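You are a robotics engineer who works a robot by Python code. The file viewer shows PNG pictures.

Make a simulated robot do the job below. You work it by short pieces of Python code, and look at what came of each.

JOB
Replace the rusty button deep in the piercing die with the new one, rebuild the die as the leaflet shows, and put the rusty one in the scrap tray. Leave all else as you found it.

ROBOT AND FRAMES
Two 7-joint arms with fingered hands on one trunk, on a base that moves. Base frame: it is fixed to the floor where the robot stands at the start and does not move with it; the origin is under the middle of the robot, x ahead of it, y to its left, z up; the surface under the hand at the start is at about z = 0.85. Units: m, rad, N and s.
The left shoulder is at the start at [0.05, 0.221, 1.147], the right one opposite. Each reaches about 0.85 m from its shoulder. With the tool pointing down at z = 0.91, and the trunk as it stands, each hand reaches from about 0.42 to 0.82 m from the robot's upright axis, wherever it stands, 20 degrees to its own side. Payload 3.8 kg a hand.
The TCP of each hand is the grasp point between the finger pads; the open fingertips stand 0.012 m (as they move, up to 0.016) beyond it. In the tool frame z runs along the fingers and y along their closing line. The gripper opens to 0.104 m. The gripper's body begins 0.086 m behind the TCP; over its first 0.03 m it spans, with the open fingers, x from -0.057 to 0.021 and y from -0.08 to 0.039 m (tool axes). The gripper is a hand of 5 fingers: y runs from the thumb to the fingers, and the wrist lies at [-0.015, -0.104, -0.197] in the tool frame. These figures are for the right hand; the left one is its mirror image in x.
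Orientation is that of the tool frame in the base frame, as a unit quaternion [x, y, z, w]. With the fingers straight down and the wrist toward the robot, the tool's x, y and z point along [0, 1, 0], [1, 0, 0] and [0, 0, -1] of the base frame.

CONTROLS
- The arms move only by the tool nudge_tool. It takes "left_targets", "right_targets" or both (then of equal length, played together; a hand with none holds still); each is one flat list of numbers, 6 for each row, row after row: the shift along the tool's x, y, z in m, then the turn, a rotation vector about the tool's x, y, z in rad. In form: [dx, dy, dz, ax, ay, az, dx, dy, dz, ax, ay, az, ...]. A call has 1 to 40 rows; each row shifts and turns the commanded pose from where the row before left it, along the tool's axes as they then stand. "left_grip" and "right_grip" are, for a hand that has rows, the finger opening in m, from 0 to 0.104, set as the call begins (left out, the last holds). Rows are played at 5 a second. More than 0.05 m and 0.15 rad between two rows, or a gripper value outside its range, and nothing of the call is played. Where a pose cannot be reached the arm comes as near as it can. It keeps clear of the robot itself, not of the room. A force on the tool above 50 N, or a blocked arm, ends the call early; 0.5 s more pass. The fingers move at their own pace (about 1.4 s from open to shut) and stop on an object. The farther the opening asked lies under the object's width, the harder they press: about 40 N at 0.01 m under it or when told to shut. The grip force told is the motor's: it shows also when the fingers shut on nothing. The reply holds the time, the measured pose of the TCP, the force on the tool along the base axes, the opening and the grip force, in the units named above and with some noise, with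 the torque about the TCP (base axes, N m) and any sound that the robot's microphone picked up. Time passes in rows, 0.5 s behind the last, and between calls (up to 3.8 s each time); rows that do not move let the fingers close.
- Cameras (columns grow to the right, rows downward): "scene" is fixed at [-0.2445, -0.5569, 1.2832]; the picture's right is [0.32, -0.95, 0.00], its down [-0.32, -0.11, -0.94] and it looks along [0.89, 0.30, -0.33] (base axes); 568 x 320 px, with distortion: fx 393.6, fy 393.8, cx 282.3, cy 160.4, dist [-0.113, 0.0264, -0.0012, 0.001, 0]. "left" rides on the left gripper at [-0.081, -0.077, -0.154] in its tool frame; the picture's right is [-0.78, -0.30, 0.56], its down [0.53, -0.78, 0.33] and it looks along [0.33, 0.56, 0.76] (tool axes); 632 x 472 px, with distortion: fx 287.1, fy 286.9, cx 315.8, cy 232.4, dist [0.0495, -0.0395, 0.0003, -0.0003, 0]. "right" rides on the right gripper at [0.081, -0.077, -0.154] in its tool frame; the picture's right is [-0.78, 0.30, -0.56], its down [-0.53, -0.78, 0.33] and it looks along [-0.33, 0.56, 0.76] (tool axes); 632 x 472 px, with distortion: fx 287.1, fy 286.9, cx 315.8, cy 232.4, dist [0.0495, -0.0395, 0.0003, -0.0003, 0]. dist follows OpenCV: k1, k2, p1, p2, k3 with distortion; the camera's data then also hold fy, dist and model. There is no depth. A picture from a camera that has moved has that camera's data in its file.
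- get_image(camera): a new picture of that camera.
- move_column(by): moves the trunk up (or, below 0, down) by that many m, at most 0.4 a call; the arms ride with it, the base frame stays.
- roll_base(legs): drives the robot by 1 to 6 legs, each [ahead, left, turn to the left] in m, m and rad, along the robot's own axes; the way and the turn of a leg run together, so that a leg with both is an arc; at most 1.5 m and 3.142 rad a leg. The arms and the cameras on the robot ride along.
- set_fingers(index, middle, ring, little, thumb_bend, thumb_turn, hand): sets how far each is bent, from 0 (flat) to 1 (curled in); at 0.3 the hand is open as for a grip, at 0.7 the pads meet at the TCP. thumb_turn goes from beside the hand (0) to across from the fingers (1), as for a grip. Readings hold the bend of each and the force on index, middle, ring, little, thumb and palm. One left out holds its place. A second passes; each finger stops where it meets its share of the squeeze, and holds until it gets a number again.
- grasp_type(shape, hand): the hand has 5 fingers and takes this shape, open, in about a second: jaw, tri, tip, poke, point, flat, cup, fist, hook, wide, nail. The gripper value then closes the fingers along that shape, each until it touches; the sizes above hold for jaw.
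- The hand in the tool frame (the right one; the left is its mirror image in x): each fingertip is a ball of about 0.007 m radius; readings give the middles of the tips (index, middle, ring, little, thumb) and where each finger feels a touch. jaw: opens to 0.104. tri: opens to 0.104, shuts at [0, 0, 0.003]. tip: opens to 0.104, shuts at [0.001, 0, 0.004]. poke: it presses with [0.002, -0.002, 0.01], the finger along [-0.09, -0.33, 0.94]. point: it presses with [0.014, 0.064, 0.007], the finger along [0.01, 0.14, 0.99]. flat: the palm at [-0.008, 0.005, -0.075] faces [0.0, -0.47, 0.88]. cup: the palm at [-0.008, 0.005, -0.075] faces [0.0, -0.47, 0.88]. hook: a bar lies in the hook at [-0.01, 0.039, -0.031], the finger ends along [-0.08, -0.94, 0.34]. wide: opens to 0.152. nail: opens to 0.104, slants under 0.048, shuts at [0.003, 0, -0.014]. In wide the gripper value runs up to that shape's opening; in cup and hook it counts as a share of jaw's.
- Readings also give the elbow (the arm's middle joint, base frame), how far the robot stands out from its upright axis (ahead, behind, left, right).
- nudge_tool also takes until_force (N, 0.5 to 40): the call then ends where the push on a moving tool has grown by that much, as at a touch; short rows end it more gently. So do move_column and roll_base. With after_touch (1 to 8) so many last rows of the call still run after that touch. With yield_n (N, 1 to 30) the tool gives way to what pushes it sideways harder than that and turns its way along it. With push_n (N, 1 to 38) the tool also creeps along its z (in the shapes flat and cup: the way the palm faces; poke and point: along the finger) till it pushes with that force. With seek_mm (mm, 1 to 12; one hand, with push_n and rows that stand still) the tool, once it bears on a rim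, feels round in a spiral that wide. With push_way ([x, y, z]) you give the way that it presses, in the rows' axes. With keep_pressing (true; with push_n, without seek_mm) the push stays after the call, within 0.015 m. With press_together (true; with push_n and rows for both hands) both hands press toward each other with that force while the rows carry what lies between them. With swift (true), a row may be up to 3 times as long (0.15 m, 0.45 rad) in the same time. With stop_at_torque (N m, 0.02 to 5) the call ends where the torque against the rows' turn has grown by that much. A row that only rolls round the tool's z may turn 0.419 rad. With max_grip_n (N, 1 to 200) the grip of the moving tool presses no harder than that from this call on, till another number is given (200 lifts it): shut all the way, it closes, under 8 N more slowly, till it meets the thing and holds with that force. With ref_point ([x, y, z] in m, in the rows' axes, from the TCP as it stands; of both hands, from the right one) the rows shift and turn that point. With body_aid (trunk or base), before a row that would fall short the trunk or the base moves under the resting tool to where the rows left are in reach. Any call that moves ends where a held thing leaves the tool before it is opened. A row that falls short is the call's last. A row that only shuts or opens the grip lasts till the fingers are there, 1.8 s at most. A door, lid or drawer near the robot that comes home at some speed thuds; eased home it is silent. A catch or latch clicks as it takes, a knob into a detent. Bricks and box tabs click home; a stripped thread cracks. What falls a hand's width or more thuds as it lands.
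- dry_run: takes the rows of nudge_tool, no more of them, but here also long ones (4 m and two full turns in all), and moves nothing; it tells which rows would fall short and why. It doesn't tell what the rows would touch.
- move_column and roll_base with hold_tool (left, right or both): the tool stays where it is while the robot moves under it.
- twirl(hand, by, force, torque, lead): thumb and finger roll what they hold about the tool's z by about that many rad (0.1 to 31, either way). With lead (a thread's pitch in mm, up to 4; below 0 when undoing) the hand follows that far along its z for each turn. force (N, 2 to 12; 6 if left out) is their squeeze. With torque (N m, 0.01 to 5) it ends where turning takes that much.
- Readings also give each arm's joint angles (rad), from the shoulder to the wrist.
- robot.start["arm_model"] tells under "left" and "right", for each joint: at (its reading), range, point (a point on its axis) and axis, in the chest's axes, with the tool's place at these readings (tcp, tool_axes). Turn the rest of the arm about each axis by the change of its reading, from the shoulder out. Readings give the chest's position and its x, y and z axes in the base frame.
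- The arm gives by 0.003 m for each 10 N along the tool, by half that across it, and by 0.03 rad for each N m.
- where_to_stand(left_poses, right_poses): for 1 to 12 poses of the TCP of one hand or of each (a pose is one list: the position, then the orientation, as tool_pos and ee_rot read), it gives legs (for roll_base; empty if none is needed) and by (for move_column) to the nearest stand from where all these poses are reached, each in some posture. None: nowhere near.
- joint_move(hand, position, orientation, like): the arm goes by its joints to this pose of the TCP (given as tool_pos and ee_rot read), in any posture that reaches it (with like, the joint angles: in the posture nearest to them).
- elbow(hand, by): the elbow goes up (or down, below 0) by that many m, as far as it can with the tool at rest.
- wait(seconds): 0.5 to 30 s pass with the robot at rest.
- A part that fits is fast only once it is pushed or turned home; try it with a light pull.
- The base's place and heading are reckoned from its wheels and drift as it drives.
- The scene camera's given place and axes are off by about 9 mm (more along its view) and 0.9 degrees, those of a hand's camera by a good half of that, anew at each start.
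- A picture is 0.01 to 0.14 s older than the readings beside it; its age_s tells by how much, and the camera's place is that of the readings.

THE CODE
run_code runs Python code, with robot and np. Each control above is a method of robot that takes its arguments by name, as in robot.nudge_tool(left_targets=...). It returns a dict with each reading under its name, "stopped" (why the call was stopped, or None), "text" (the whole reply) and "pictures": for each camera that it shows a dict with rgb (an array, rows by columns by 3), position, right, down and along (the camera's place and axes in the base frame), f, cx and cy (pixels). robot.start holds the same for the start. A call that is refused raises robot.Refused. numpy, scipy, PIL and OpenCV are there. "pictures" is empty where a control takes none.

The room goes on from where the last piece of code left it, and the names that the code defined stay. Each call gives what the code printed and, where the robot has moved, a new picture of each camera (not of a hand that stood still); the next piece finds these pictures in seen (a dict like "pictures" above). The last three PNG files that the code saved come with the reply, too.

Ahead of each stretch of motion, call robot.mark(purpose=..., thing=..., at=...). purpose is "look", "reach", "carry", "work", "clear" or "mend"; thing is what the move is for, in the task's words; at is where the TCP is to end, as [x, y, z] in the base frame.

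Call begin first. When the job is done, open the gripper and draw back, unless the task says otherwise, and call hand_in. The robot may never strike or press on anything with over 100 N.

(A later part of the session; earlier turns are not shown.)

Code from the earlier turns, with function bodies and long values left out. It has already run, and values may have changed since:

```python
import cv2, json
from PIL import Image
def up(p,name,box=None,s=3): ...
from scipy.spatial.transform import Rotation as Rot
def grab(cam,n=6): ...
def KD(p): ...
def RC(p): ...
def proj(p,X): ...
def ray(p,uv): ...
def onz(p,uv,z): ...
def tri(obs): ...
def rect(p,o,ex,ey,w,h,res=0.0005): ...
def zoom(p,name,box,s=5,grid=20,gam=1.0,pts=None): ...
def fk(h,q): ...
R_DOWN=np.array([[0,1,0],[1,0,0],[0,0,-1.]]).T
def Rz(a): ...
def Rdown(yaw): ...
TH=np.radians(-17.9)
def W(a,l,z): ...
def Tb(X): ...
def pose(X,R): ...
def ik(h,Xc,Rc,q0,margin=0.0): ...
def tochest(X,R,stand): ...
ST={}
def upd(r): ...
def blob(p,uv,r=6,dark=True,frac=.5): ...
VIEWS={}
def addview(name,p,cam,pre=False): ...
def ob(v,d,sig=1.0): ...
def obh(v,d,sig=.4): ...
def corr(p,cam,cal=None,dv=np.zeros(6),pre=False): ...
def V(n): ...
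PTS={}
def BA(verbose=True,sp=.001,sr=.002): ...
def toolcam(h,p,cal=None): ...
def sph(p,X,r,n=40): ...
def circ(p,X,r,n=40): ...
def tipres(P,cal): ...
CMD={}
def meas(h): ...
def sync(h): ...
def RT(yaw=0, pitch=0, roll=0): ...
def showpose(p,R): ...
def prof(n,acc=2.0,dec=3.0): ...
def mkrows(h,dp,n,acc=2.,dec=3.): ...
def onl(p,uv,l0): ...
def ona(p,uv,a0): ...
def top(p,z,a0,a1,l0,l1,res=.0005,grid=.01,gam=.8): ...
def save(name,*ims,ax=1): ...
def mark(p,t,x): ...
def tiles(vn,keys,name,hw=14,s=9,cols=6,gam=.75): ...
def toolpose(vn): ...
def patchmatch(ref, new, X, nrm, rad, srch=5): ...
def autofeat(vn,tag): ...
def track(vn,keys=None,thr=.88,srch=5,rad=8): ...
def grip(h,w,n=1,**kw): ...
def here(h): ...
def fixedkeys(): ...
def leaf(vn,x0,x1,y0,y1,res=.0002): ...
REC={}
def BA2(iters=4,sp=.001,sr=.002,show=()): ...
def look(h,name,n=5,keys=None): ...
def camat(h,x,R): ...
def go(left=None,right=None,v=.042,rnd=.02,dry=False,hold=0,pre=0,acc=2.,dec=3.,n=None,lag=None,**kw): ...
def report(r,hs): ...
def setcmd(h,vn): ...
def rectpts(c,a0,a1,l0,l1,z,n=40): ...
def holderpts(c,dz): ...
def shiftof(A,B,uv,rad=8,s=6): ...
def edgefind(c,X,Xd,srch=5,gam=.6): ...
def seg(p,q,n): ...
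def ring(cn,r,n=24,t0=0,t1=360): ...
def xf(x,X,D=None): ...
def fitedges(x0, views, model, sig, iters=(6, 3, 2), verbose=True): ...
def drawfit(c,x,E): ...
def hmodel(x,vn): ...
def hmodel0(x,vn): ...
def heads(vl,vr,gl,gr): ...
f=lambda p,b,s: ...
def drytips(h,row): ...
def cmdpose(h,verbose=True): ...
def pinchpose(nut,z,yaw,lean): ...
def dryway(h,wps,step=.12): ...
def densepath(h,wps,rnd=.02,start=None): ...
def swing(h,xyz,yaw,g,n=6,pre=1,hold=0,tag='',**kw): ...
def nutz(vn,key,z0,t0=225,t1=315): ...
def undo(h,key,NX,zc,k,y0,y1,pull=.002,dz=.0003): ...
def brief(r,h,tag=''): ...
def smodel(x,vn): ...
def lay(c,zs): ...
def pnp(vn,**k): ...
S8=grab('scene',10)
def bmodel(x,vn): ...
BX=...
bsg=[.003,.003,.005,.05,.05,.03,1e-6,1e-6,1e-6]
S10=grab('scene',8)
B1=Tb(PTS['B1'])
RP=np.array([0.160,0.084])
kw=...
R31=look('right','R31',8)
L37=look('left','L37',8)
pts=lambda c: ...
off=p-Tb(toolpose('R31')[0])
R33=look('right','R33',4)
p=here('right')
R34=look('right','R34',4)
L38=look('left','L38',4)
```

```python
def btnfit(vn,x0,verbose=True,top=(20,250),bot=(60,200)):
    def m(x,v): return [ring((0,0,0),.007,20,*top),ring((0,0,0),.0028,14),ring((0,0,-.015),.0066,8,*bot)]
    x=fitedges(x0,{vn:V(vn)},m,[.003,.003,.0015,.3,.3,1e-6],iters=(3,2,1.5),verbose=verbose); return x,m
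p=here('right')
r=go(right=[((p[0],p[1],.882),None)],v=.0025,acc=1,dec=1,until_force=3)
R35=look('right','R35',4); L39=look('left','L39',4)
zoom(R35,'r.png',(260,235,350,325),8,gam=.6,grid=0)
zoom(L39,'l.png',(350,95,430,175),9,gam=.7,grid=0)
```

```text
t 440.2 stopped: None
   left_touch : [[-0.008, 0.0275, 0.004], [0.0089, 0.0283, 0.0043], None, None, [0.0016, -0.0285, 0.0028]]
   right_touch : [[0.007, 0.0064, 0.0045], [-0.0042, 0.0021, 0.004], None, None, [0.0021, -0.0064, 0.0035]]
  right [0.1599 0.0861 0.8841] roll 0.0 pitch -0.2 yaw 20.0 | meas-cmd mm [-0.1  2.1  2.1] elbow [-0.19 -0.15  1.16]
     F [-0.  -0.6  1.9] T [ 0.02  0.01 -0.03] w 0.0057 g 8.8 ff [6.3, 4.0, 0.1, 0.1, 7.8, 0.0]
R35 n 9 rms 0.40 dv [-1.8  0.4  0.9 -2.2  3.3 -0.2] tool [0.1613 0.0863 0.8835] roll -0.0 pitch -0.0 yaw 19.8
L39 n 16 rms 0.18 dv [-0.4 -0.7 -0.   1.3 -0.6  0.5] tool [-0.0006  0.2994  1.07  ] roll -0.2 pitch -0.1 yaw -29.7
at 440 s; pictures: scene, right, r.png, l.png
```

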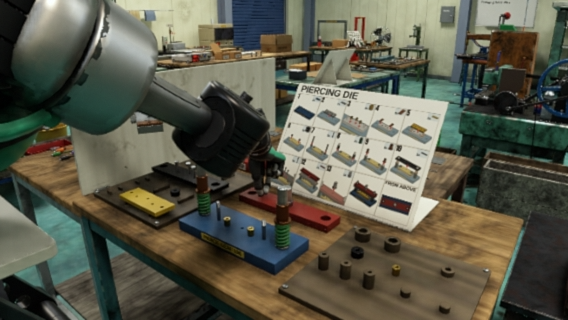

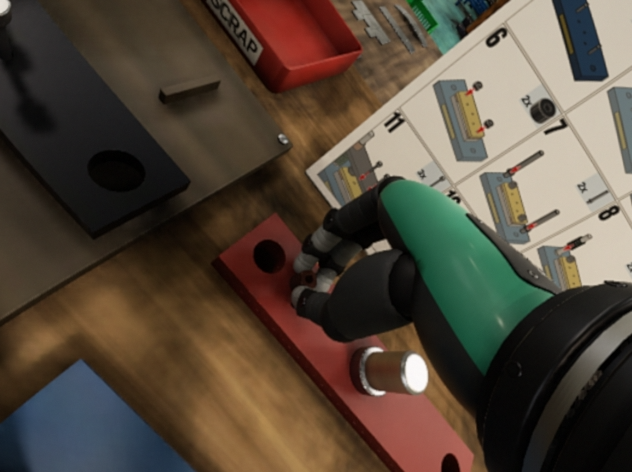

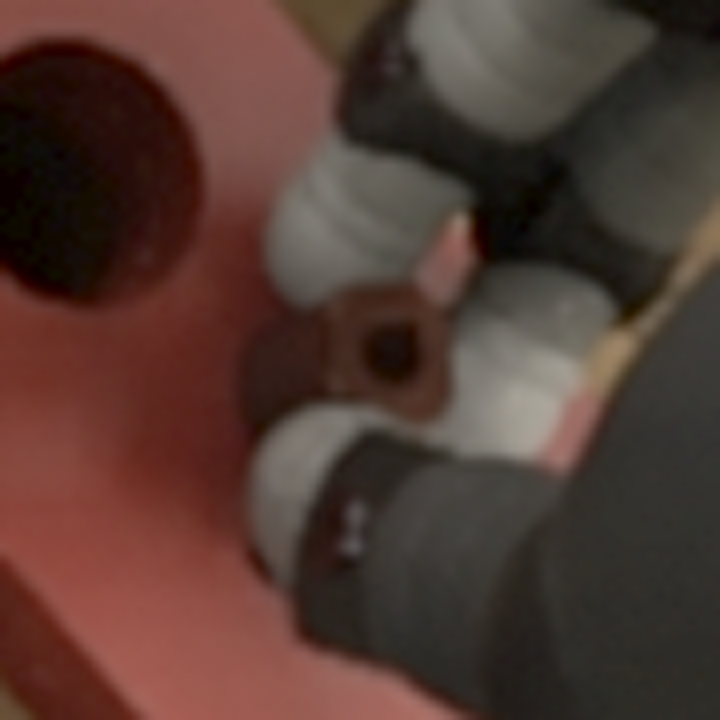

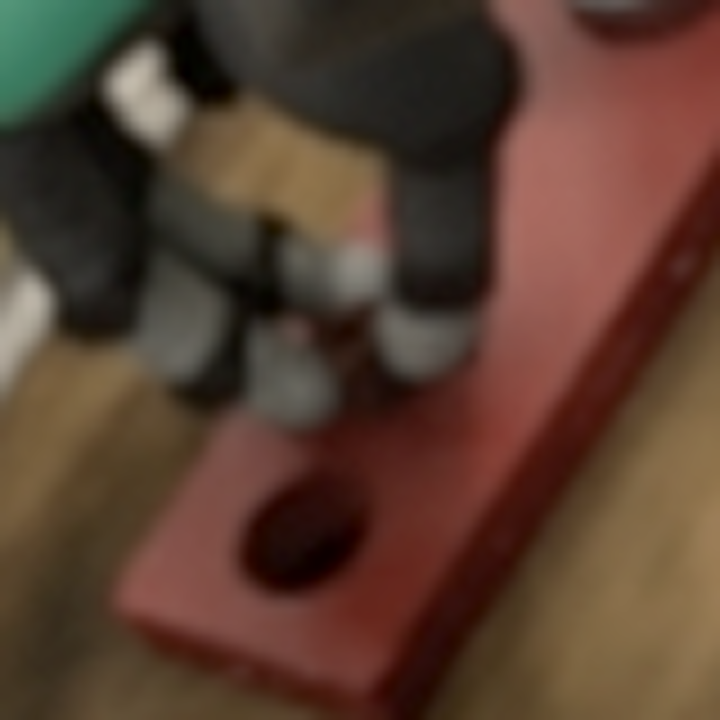

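```python
def bmodel2(x,vn):
    return bmodel(x,vn)+[ring((a,l,0),.0074,14) for a,l in(((.005,0),(-.005,-.0333)) if vn[0]=='L' else ((.005,0),(-.005,-.0333),(-.005,.0333)))]
xu=fitedges(REC['block_up']['x'],{n:V(n) for n in('L36','R30')},bmodel2,bsg,iters=(2,1.5))
x0=fitedges(BX,{n:V(n) for n in('L32','L33')},bmodel2,[.003,.003,.002,1e-4,1e-4,.03,1e-6,1e-6,1e-6],iters=(2,1.5))
def inhand(x,vn):
    p,R=toolpose(vn); return (W(*x[:3])-p)@R, R.T@Rz(TH)@Rot.from_rotvec(x[3:6]).as_matrix()
def handfor(ih,xyz,rv=(0,0,0)):
    Rp=Rz(TH)@Rot.from_rotvec(rv).as_matrix(); R=Rp@ih[1].T; return W(*xyz)-R@ih[0],R
ih=inhand(xu,'L36'); print(ih[0]); print(showpose(*handfor(ih,(x0[0],x0[1],.9434),(0,0,x0[5]))))
CMD['right']=cmdpose('right'); p=here('right')
mark('carry','die block',(-.003,.005,.8875))
r=go(right=[((p[0],p[1],.96),None),((0.14,-0.1,1.03),RT(28)),((0.03,-0.29,1.075),RT(38))],left=[((-0.003,0.0055,1.045),RT(0,0,-1.3)),((-0.003,0.0055,.944),None)],pre=1,lag={'left':7},v=.034,rnd=.03,acc=3,right_grip=0.026)
L40=look('left','L40',6); R36=look('right','R36',6)
x=fitedges(xu*np.r_[1,1,1,0,0,1,1,1,1],{n:V(n) for n in('L40','R36')},bmodel2,bsg,iters=(4,2,1.5))
zoom(R36,'r.png',(20,0,300,200),5,gam=.7,grid=0,pts=drawfit(V('R36'),x,bmodel2(x,'R')))
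```

```text
fit pos [-0.002   0.0048  0.9435] rot deg [ 2.04  0.62 -0.47] extra [0.0282 0.0771 0.0145] | n 113 med 0.24 out 0 sd [0.1 0.1 0.2 4.3 5.7 2.1 0.  0.  0. ]
fit pos [-0.0032  0.0046  0.8899] rot deg [-0.    0.   -0.02] extra [0.0282 0.0771 0.0145] | n 127 med 0.18 out 0 sd [0.1 0.1 0.2 0.1 0.1 1.5 0.  0.  0. ]
[-0.0003  0.0002 -0.0001]
[-0.0033  0.0049  0.9433] roll -2.0 pitch 0.6 yaw 0.7
right cmd [0.1599 0.084  0.882 ] roll 0.0 pitch 0.0 yaw 20.0 | meas [0.1599 0.0861 0.8841] roll 0.0 pitch -0.2 yaw 20.0 [1.0001 0.9999 1.    ]
t 446.3 stopped: None
   left_touch : [[-0.0085, 0.0285, 0.0044], [0.0092, 0.0279, 0.0039], None, None, [0.0002, -0.0278, 0.0034]]
  left [-0.0026  0.0061  0.9421] roll -1.0 pitch -0.2 yaw -0.1 | meas-cmd mm [ 0.4  0.6 -1.9] elbow [-0.19  0.34  1.18]
     F [  0.4   0.  -10.8] T [ 0.04  0.01 -0.02] w 0.0397 g 35.7 ff [17.0, 18.5, 0.0, 0.0, 35.5, 0.0]
  right [ 0.0308 -0.2925  1.0761] roll -0.2 pitch -0.1 yaw 38.0 | meas-cmd mm [ 0.8 -2.5  1.1] elbow [-0.36 -0.46  1.24]
     F [-1.3  0.   0.6] T [-0.02 -0.01  0.04] w 0.0252 g 0.0 ff [0.0, 0.0, 0.1, 0.0, 0.0, 0.1]
L40 n 19 rms 0.34 dv [ 0.2 -0.8 -0.2  0.5 -1.3  0.3] tool [-0.0023  0.0051  0.944 ] roll -1.1 pitch -0.2 yaw 0.0
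R36 n 41 rms 0.26 dv [-0.1 -1.5 -0.  -0.5  1.1  1.5] tool [ 0.0317 -0.2897  1.076 ] roll -0.1 pitch -0.2 yaw 37.9
fit pos [-0.0016  0.0051  0.9427] rot deg [ 2.58  1.31 -0.26] extra [0.0282 0.0771 0.0145] | n 107 med 0.24 out 0 sd [0.1 0.1 0.2 4.1 6.1 2.1 0.  0.  0. ]
at 446 s; pictures: scene, right, left, r.png
```

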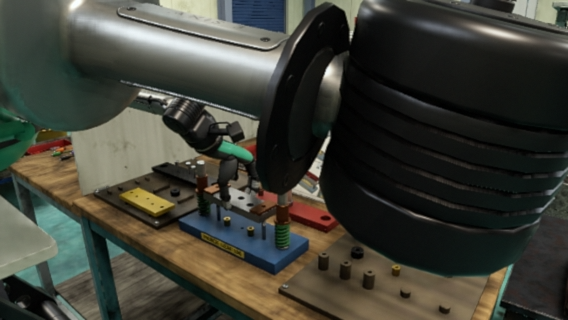

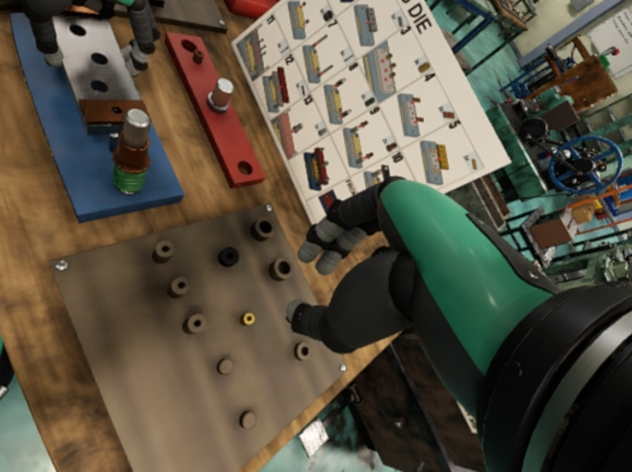

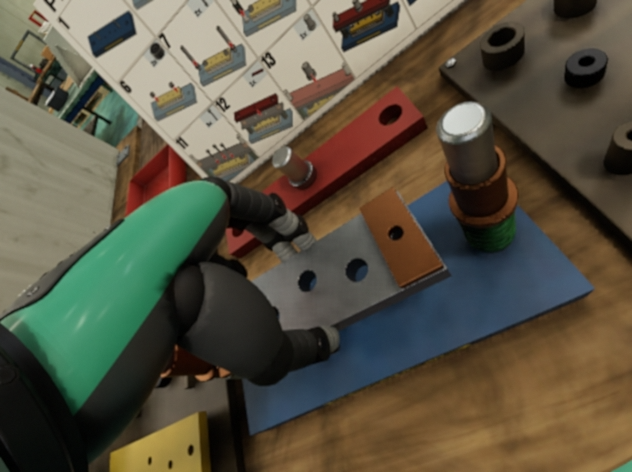

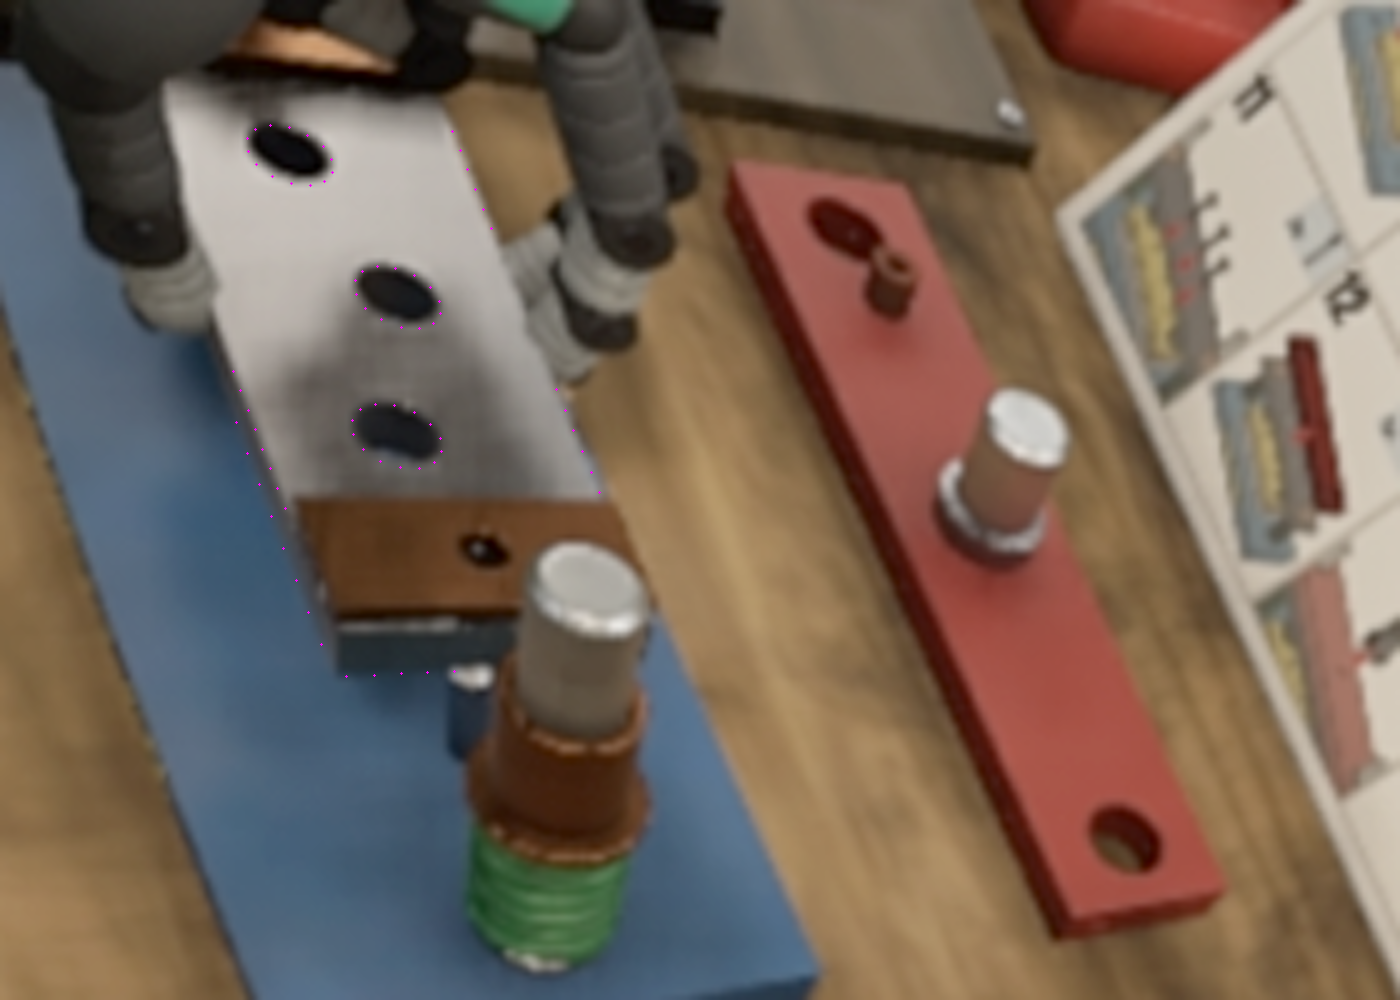

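```python
S11=grab('scene',10); VIEWS['S11']=dict(p=S11,cam='scene',pre=False,obs={}); VIEWS['S10']=dict(p=S10,cam='scene',pre=False,obs={}); VIEWS['S8']=dict(p=S8,cam='scene',pre=False,obs={})
def bscene(x,vn):
    w,L,t=x[6:9]; return [seg((-w,-.072,-t),(-w,-.015,-t),12),seg((-w,.03,-t),(-w,.06,-t),7),seg((-w,-.048,0),(-w,-.012,0),8),seg((-w,.022,0),(-w,.047,0),6)]
ssc=[1e-6,1e-6,.005,.1,1e-6,1e-6,1e-6,1e-6,1e-6]
print('seated'); fitedges(BX,{'S8':V('S8')},bscene,ssc,iters=(2,1.5))
print('up before'); fitedges(xu,{'S10':V('S10')},bscene,ssc,iters=(2,1.5))
print('now'); xs=fitedges(x,{'S11':V('S11')},bscene,ssc,iters=(2,1.5))
for vn in('L33','L34','L35','L36','L37','L40'):
    p,R=toolpose(vn); X0=np.r_[Tb(p),Rot.from_matrix(Rz(-TH)@R@R_DOWN.T).as_rotvec(),BX[6:]]
    y=fitedges(X0+np.r_[0,0,.001,np.zeros(6)],{vn:V(vn)},bmodel2,bsg,iters=(4,2,1.5),verbose=False); a,b=inhand(y,vn)
    print(vn,np.round(a*1000,1),np.round(np.degrees(Rot.from_matrix(R_DOWN@b).as_rotvec()),2))
zoom(S11,'s.png',(195,175,285,255),12,gam=.7,grid=0,pts=drawfit(V('S11'),xs,bscene(xs,'S')))
```

```text
seated
fit pos [-0.0029  0.0046  0.889 ] rot deg [0.01 0.   0.09] extra [0.0282 0.0771 0.0145] | n 33 med 0.1 out 0 sd [0.  0.  0.2 5.3 0.  0.  0.  0.  0. ]
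up before
fit pos [-0.002   0.0048  0.9426] rot deg [ 1.5   0.62 -0.47] extra [0.0282 0.0771 0.0145] | n 30 med 0.11 out 0 sd [0.  0.  0.3 6.  0.  0.  0.  0.  0. ]
now
fit pos [-0.0016  0.0051  0.9419] rot deg [ 2.19  1.31 -0.26] extra [0.0282 0.0771 0.0145] | n 29 med 0.19 out 0 sd [0.  0.  0.3 6.6 0.  0.  0.  0.  0. ]
L33 [-0.1 -0.  -2.7] [-0.14  0.61 -0.18]
L34 [-0.3  0.1 -0.9] [ 0.59 -0.05 -0.25]
L35 [-0.4 -0.1 -0.1] [ 1.57 -0.04 -0.3 ]
L36 [-0.3  0.1  0.1] [ 2.03  0.29 -0.63]
L37 [0.8 0.8 1.9] [ 1.26  0.03 -1.13]
L40 [-0.2  0.7  1.8] [ 3.25  0.87 -0.46]
at 446 s; pictures: s.png
```

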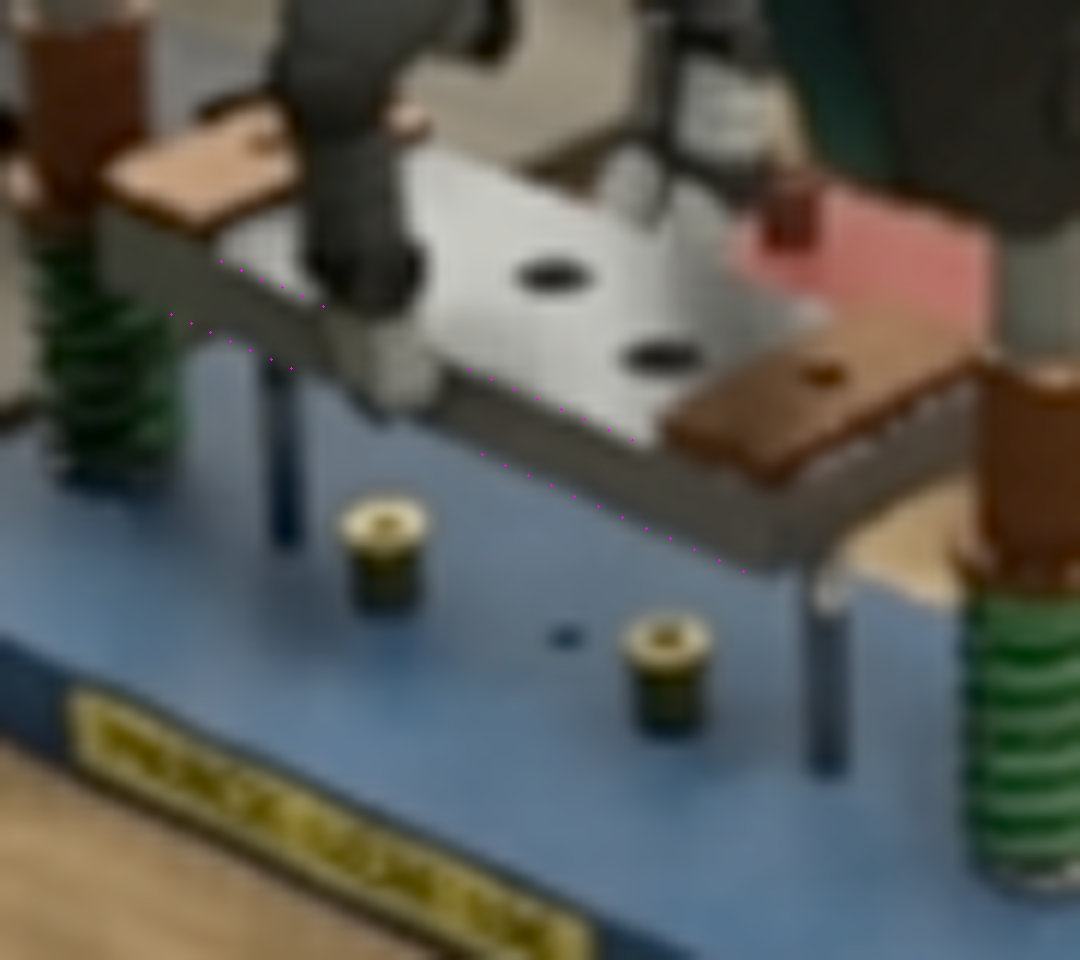

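```python
import inspect
print(REC['block_pick'],'\n',REC['block_mid'],'\n',REC['block_up'])
pL=look('left','L41',5)
pS=grab('scene',8); VIEWS['S12']=dict(p=pS,cam='scene',pre=False,obs={})
Image.fromarray(cv2.resize(pL['rgb'],None,fx=2,fy=2,interpolation=cv2.INTER_CUBIC)).save('L.png')
Image.fromarray(cv2.resize(pS['rgb'],None,fx=2.5,fy=2.5,interpolation=cv2.INTER_CUBIC)).save('S.png')
```

```text
{'vis': (array([ 0.4064, -0.2305,  0.8874]), array([[ 0.3048,  0.9524,  0.0005],
       [ 0.9524, -0.3048,  0.0002],
       [ 0.0004,  0.0004, -1.    ]])), 'cmd': (array([ 0.4069, -0.2294,  0.8875]), array([[ 0.3074,  0.9516, -0.    ],
       [ 0.9516, -0.3074, -0.    ],
       [ 0.    , -0.    , -1.    ]])), 'meas': (array([ 0.4052, -0.2291,  0.8867]), array([[ 0.306,  0.952,  0.   ],
       [ 0.952, -0.306,  0.   ],
       [ 0.   ,  0.   , -1.   ]]))} 
 {'vis': (array([ 0.4071, -0.2309,  0.9129]), array([[ 0.3046,  0.9525,  0.0002],
       [ 0.9525, -0.3046,  0.0016],
       [ 0.0016, -0.0003, -1.    ]])), 'cmd': (array([ 0.4066, -0.2294,  0.9135]), array([[ 0.3074,  0.9516, -0.    ],
       [ 0.9516, -0.3074, -0.    ],
       [ 0.    , -0.    , -1.    ]])), 'x': array([-0.0023,  0.0042,  0.9128,  0.0259, -0.0022, -0.0046,  0.0282,  0.0771,  0.0145])} 
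 {'vis': (array([ 0.4075, -0.2305,  0.9434]), array([[ 0.3037,  0.9528,  0.0001],
       [ 0.9528, -0.3037,  0.0011],
       [ 0.0011, -0.0002, -1.    ]])), 'cmd': (array([ 0.4066, -0.2294,  0.9435]), array([[ 0.3074,  0.9516, -0.    ],
       [ 0.9516, -0.3074, -0.    ],
       [ 0.    , -0.    , -1.    ]])), 'x': array([-0.002 ,  0.0048,  0.9434,  0.0338,  0.0073, -0.0085,  0.0282,  0.0771,  0.0145])}
L41 n 19 rms 0.35 dv [ 0.2 -0.8 -0.1  0.4 -1.3  0.3] tool [-0.0023  0.0051  0.944 ] roll -1.1 pitch -0.2 yaw 0.0
at 446 s; pictures: L.png, S.png
```

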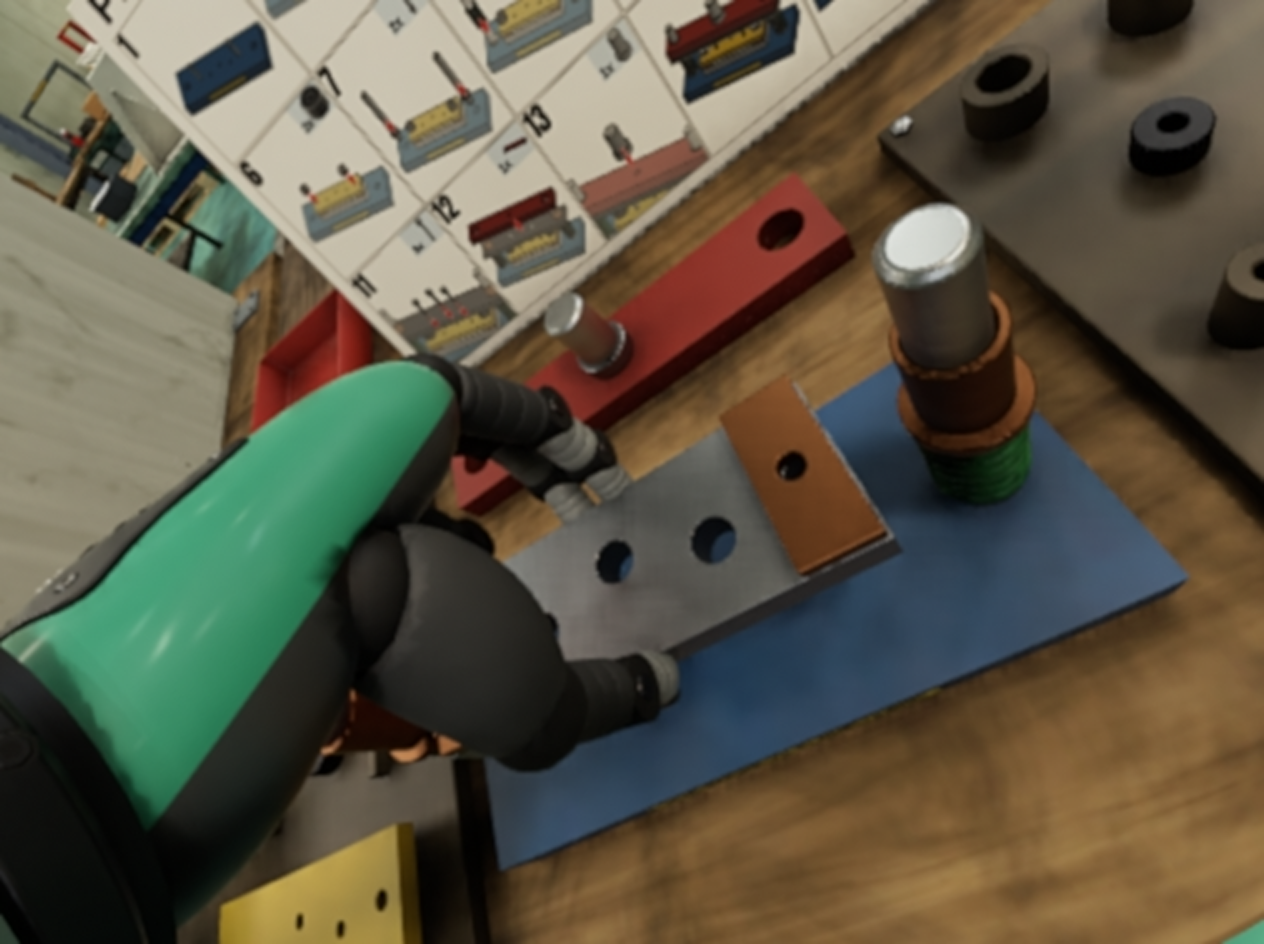

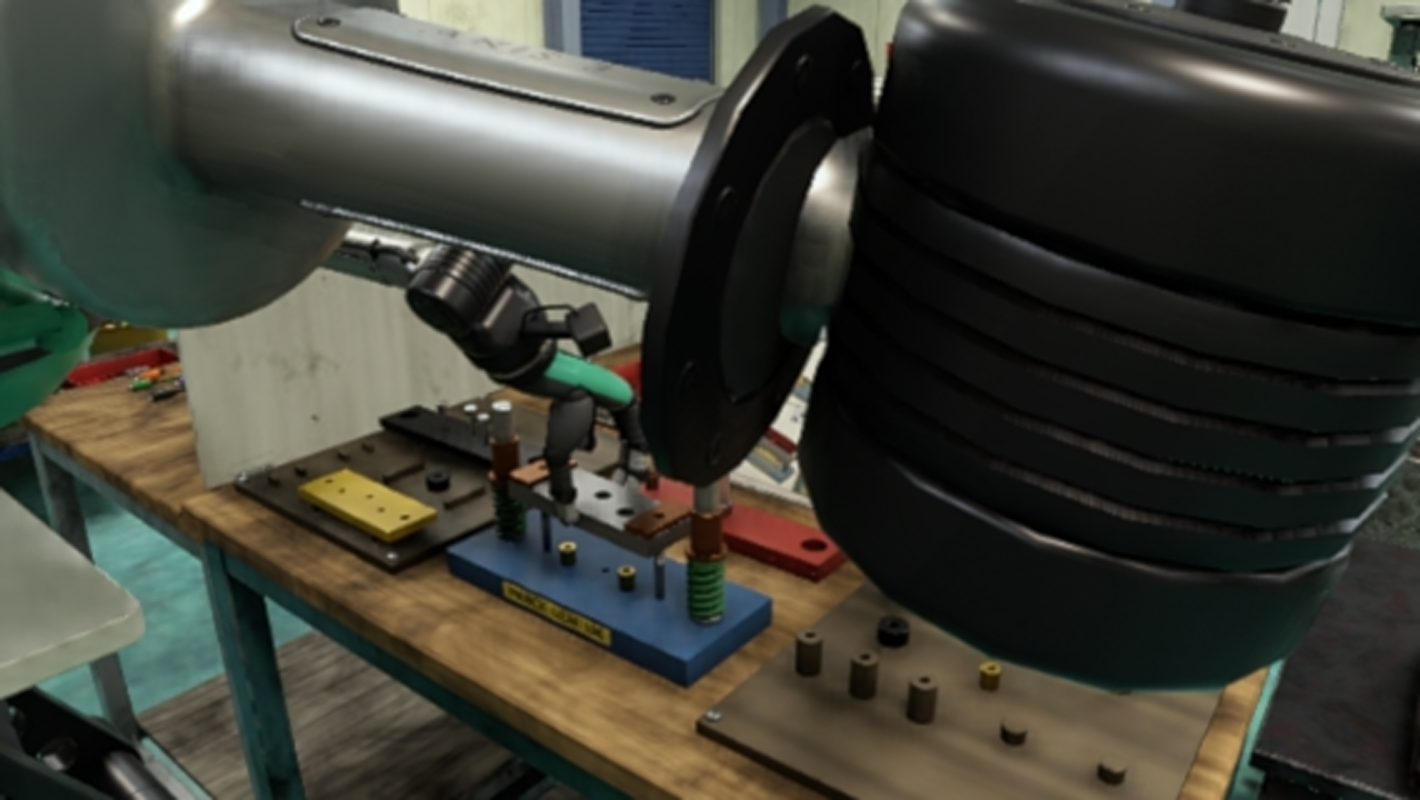

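```python
x0=np.array([-0.0016,0.0051,0.9425,0.04,0.017,-0.005,0.0282,0.0771,0.0145])
pR=look('right','R37',5)
xL=fitedges(x0,{'L41':V('L41')},bmodel2,bsg,iters=(4,2,2))
xLR=fitedges(x0,{'L41':V('L41'),'R37':V('R37')},bmodel2,bsg,iters=(4,2,2))
xs=fitedges(xLR,{'S12':V('S12')},bscene,ssc,iters=(3,2,2))
zoom(pL,'L.png',(230,170,470,350),5,pts=drawfit(V('L41'),xLR,bmodel2(xLR,'L')))
Image.fromarray(cv2.resize(pR['rgb'],None,fx=2,fy=2,interpolation=cv2.INTER_CUBIC)).save('R.png')
zoom(pS,'S.png',(170,150,320,280),8,pts=drawfit(V('S12'),xs,bscene(xs,'S')))
import os; print([f for f in os.listdir('.') if f.endswith('.png')])
```

```text
R37 n 41 rms 0.26 dv [-0.2 -1.4 -0.  -0.5  1.2  1.5] tool [ 0.0316 -0.2897  1.0759] roll -0.1 pitch -0.2 yaw 37.9
fit pos [-0.0016  0.005   0.9423] rot deg [ 2.21  1.03 -0.43] extra [0.0282 0.0771 0.0145] | n 63 med 0.19 out 2 sd [0.2 0.1 0.3 8.3 6.3 3.9 0.  0.  0. ]
fit pos [-0.0015  0.0058  0.9422] rot deg [ 2.84  0.86 -0.18] extra [0.0282 0.0771 0.0145] | n 125 med 0.21 out 13 sd [0.1 0.2 0.3 4.5 5.2 2.2 0.  0.  0. ]
fit pos [-0.0015  0.0058  0.942 ] rot deg [ 2.2   0.86 -0.18] extra [0.0282 0.0771 0.0145] | n 28 med 0.2 out 0 sd [0.  0.  0.3 6.7 0.  0.  0.  0.  0. ]
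['S.png', 'r.png', 'L.png', 'l2.png', 'a.png', 'R.png', 's.png', 'l0.png', 'l.png']
at 446 s; pictures: L.png, R.png, S.png
```

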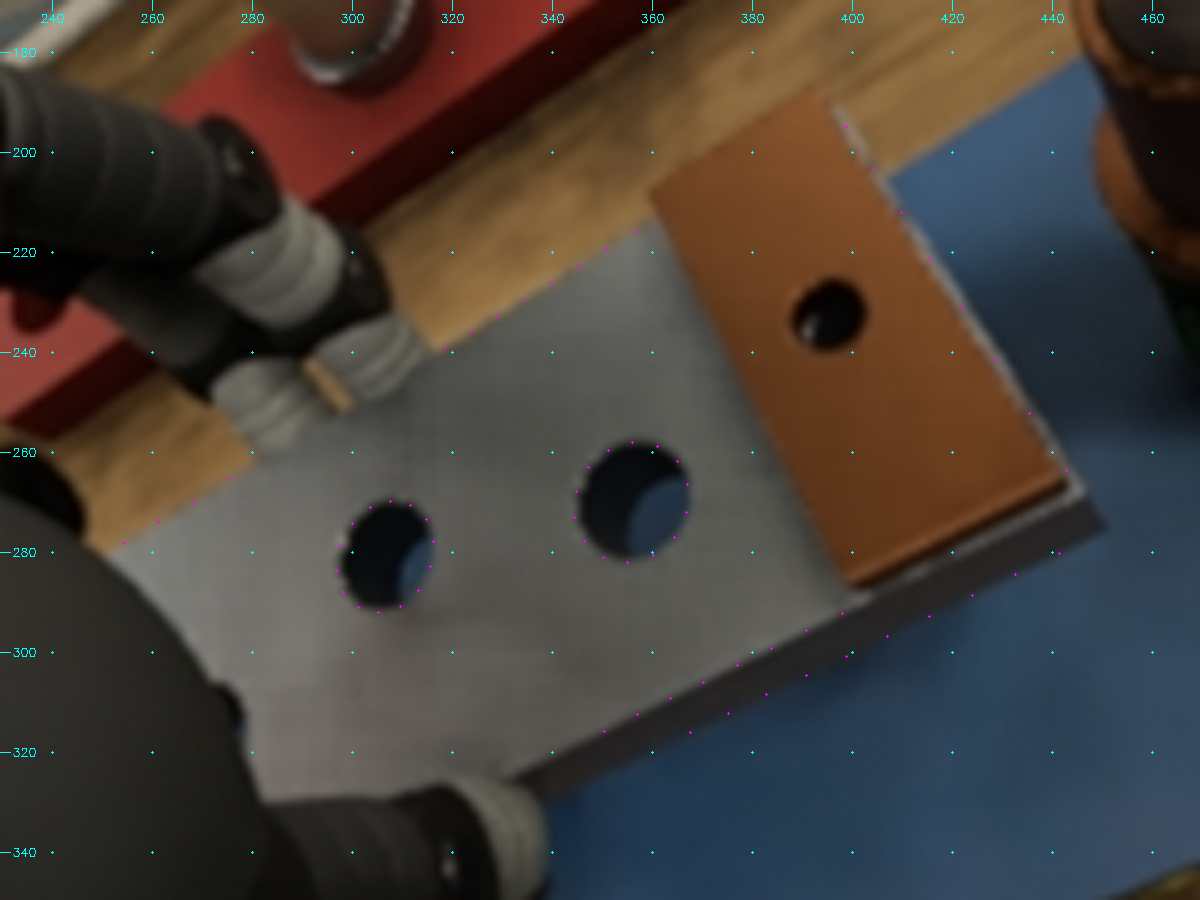

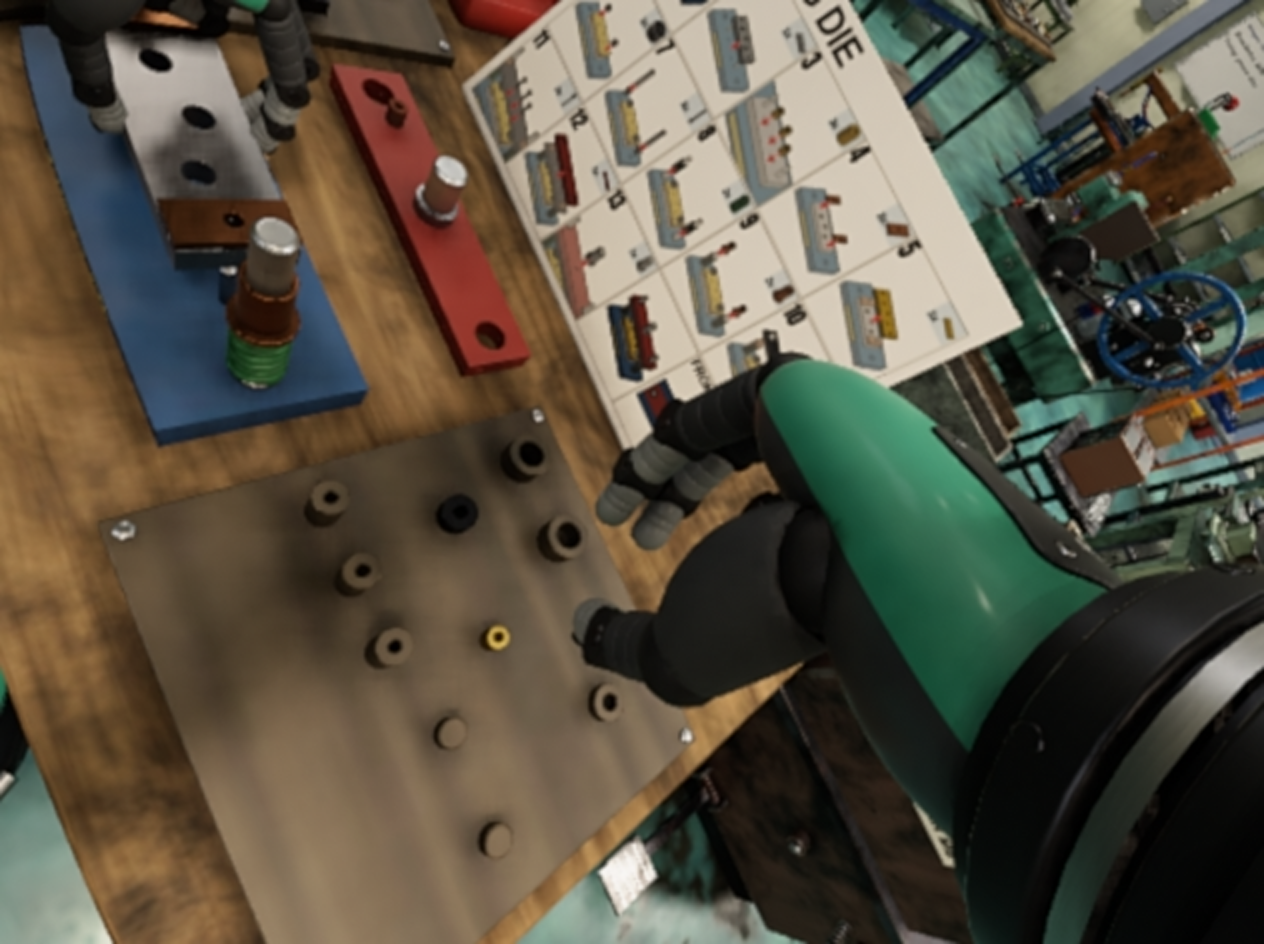

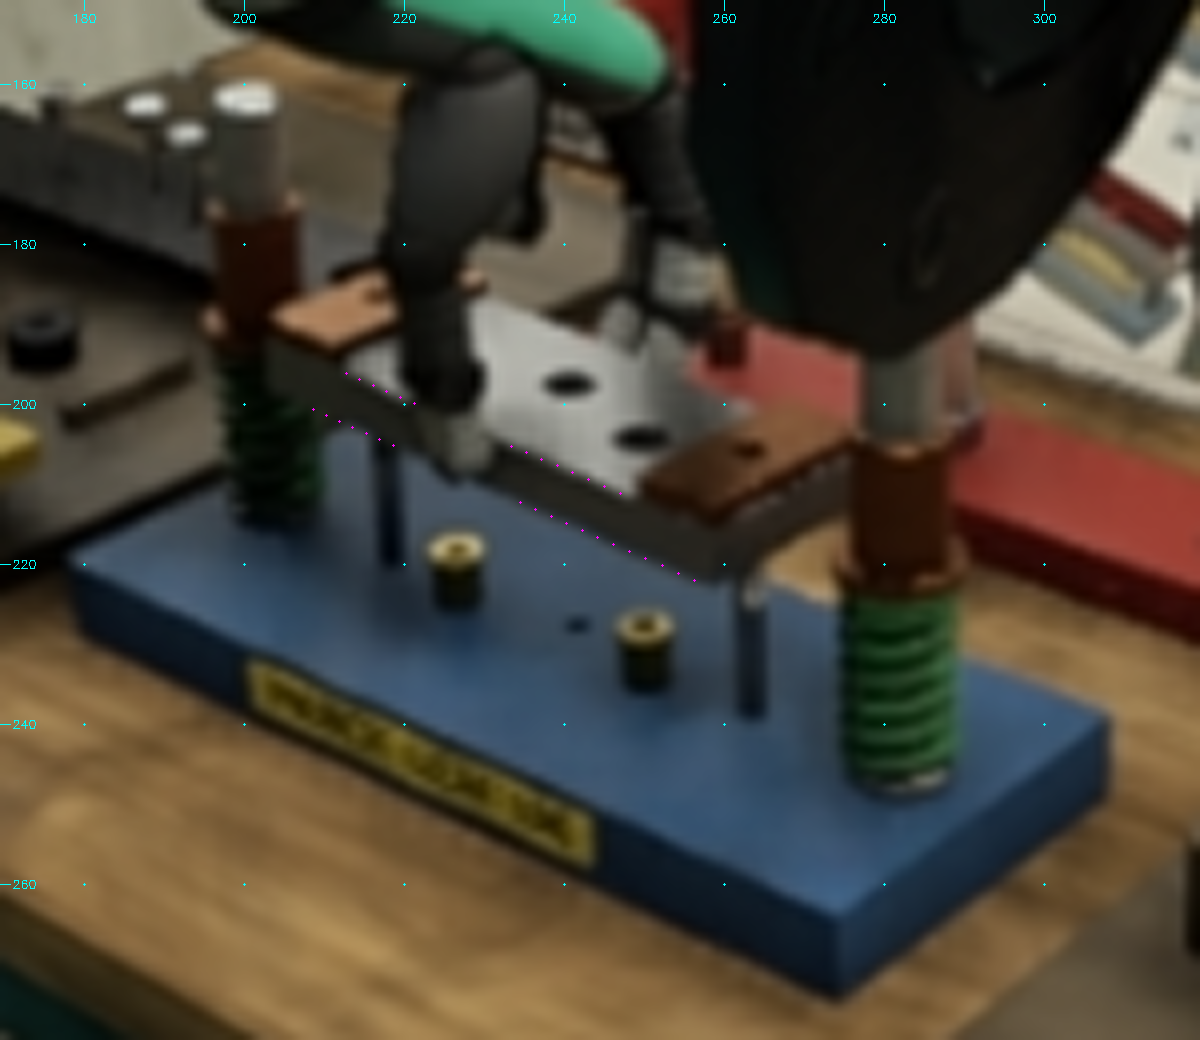

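```python
def cmdfor(h,x,vn,xyz,rv=(0,0,0)):
    ih=inhand(x,vn); p,R=handfor(ih,xyz,rv); pv,Rv=toolpose(vn); pc,Rc=VIEWS[vn]['cmd']
    return tuple(Tb(p+(pc-pv))), (R@Rv.T)@Rc
x=np.array([-0.0016,0.0053,0.9422,*np.radians([2.3,0.95,-0.3]),0.0282,0.0771,0.0145])
q,R=cmdfor('left',x,'L41',(-0.0031,0.0046,0.9355))
print(q,showpose(W(*q),R))
mark('carry','die block',(q[0],q[1],0.89))
r=go(left=[(q,R)],n=4,hold=1,until_force=6)
pL=look('left','L42',5); pR=look('right','R38',3); pS=grab('scene',8); VIEWS['S13']=dict(p=pS,cam='scene',pre=False,obs={})
x0=np.array([-0.0031,0.0046,0.9355,0,0,0,0.0282,0.0771,0.0145])
xL=fitedges(x0,{'L42':V('L42')},bmodel2,bsg,iters=(4,2,2))
xLR=fitedges(x0,{'L42':V('L42'),'R38':V('R38')},bmodel2,bsg,iters=(4,2,2))
xs=fitedges(xLR,{'S13':V('S13')},bscene,ssc,iters=(3,2,2))
zoom(pL,'L.png',(230,170,470,350),5,pts=drawfit(V('L42'),xLR,bmodel2(xLR,'L')))
zoom(pS,'S.png',(170,150,320,280),8,pts=drawfit(V('S13'),xs,bscene(xs,'S')))
```

```text
(np.float64(-0.004528988090573214), np.float64(0.0048681763628785684), np.float64(0.9372936497880543)) [-0.0045  0.0049  0.9373] roll -3.6 pitch 0.9 yaw 0.3
t 447.5 stopped: None
   left_touch : [[-0.0084, 0.028, 0.0038], [0.0087, 0.028, 0.0039], None, None, [0.0004, -0.0279, 0.0028]]
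  left [-0.0058  0.005   0.9366] roll -3.5 pitch 1.0 yaw 0.3 | meas-cmd mm [-1.3  0.1 -0.7] elbow [-0.2   0.35  1.18]
     F [ -0.8  -0.5 -10.4] T [ 0.02 -0.04 -0.01] w 0.0397 g 35.8 ff [16.9, 18.6, 0.0, 0.1, 35.5, 0.0]
L42 n 19 rms 0.30 dv [-0.6 -0.1 -0.3 -0.6 -0.   0.4] tool [-0.0044  0.0038  0.9374] roll -3.6 pitch 0.9 yaw 0.4
R38 n 42 rms 0.27 dv [-0.3 -1.6 -0.2 -0.9  1.4  1.5] tool [ 0.0312 -0.2896  1.0762] roll -0.1 pitch -0.2 yaw 37.9
fit pos [-0.0038  0.0037  0.9361] rot deg [0.12 0.44 0.01] extra [0.0282 0.0771 0.0145] | n 63 med 0.14 out 3 sd [0.2 0.1 0.4 8.2 6.1 4.1 0.  0.  0. ]
fit pos [-0.0038  0.0038  0.9363] rot deg [0.29 0.65 0.04] extra [0.0282 0.0771 0.0145] | n 128 med 0.22 out 7 sd [0.1 0.1 0.2 3.7 4.8 2.2 0.  0.  0. ]
fit pos [-0.0038  0.0038  0.9355] rot deg [0.21 0.65 0.04] extra [0.0282 0.0771 0.0145] | n 29 med 0.1 out 0 sd [0.  0.  0.2 5.3 0.  0.  0.  0.  0. ]
at 448 s; pictures: scene, left, L.png, S.png
```

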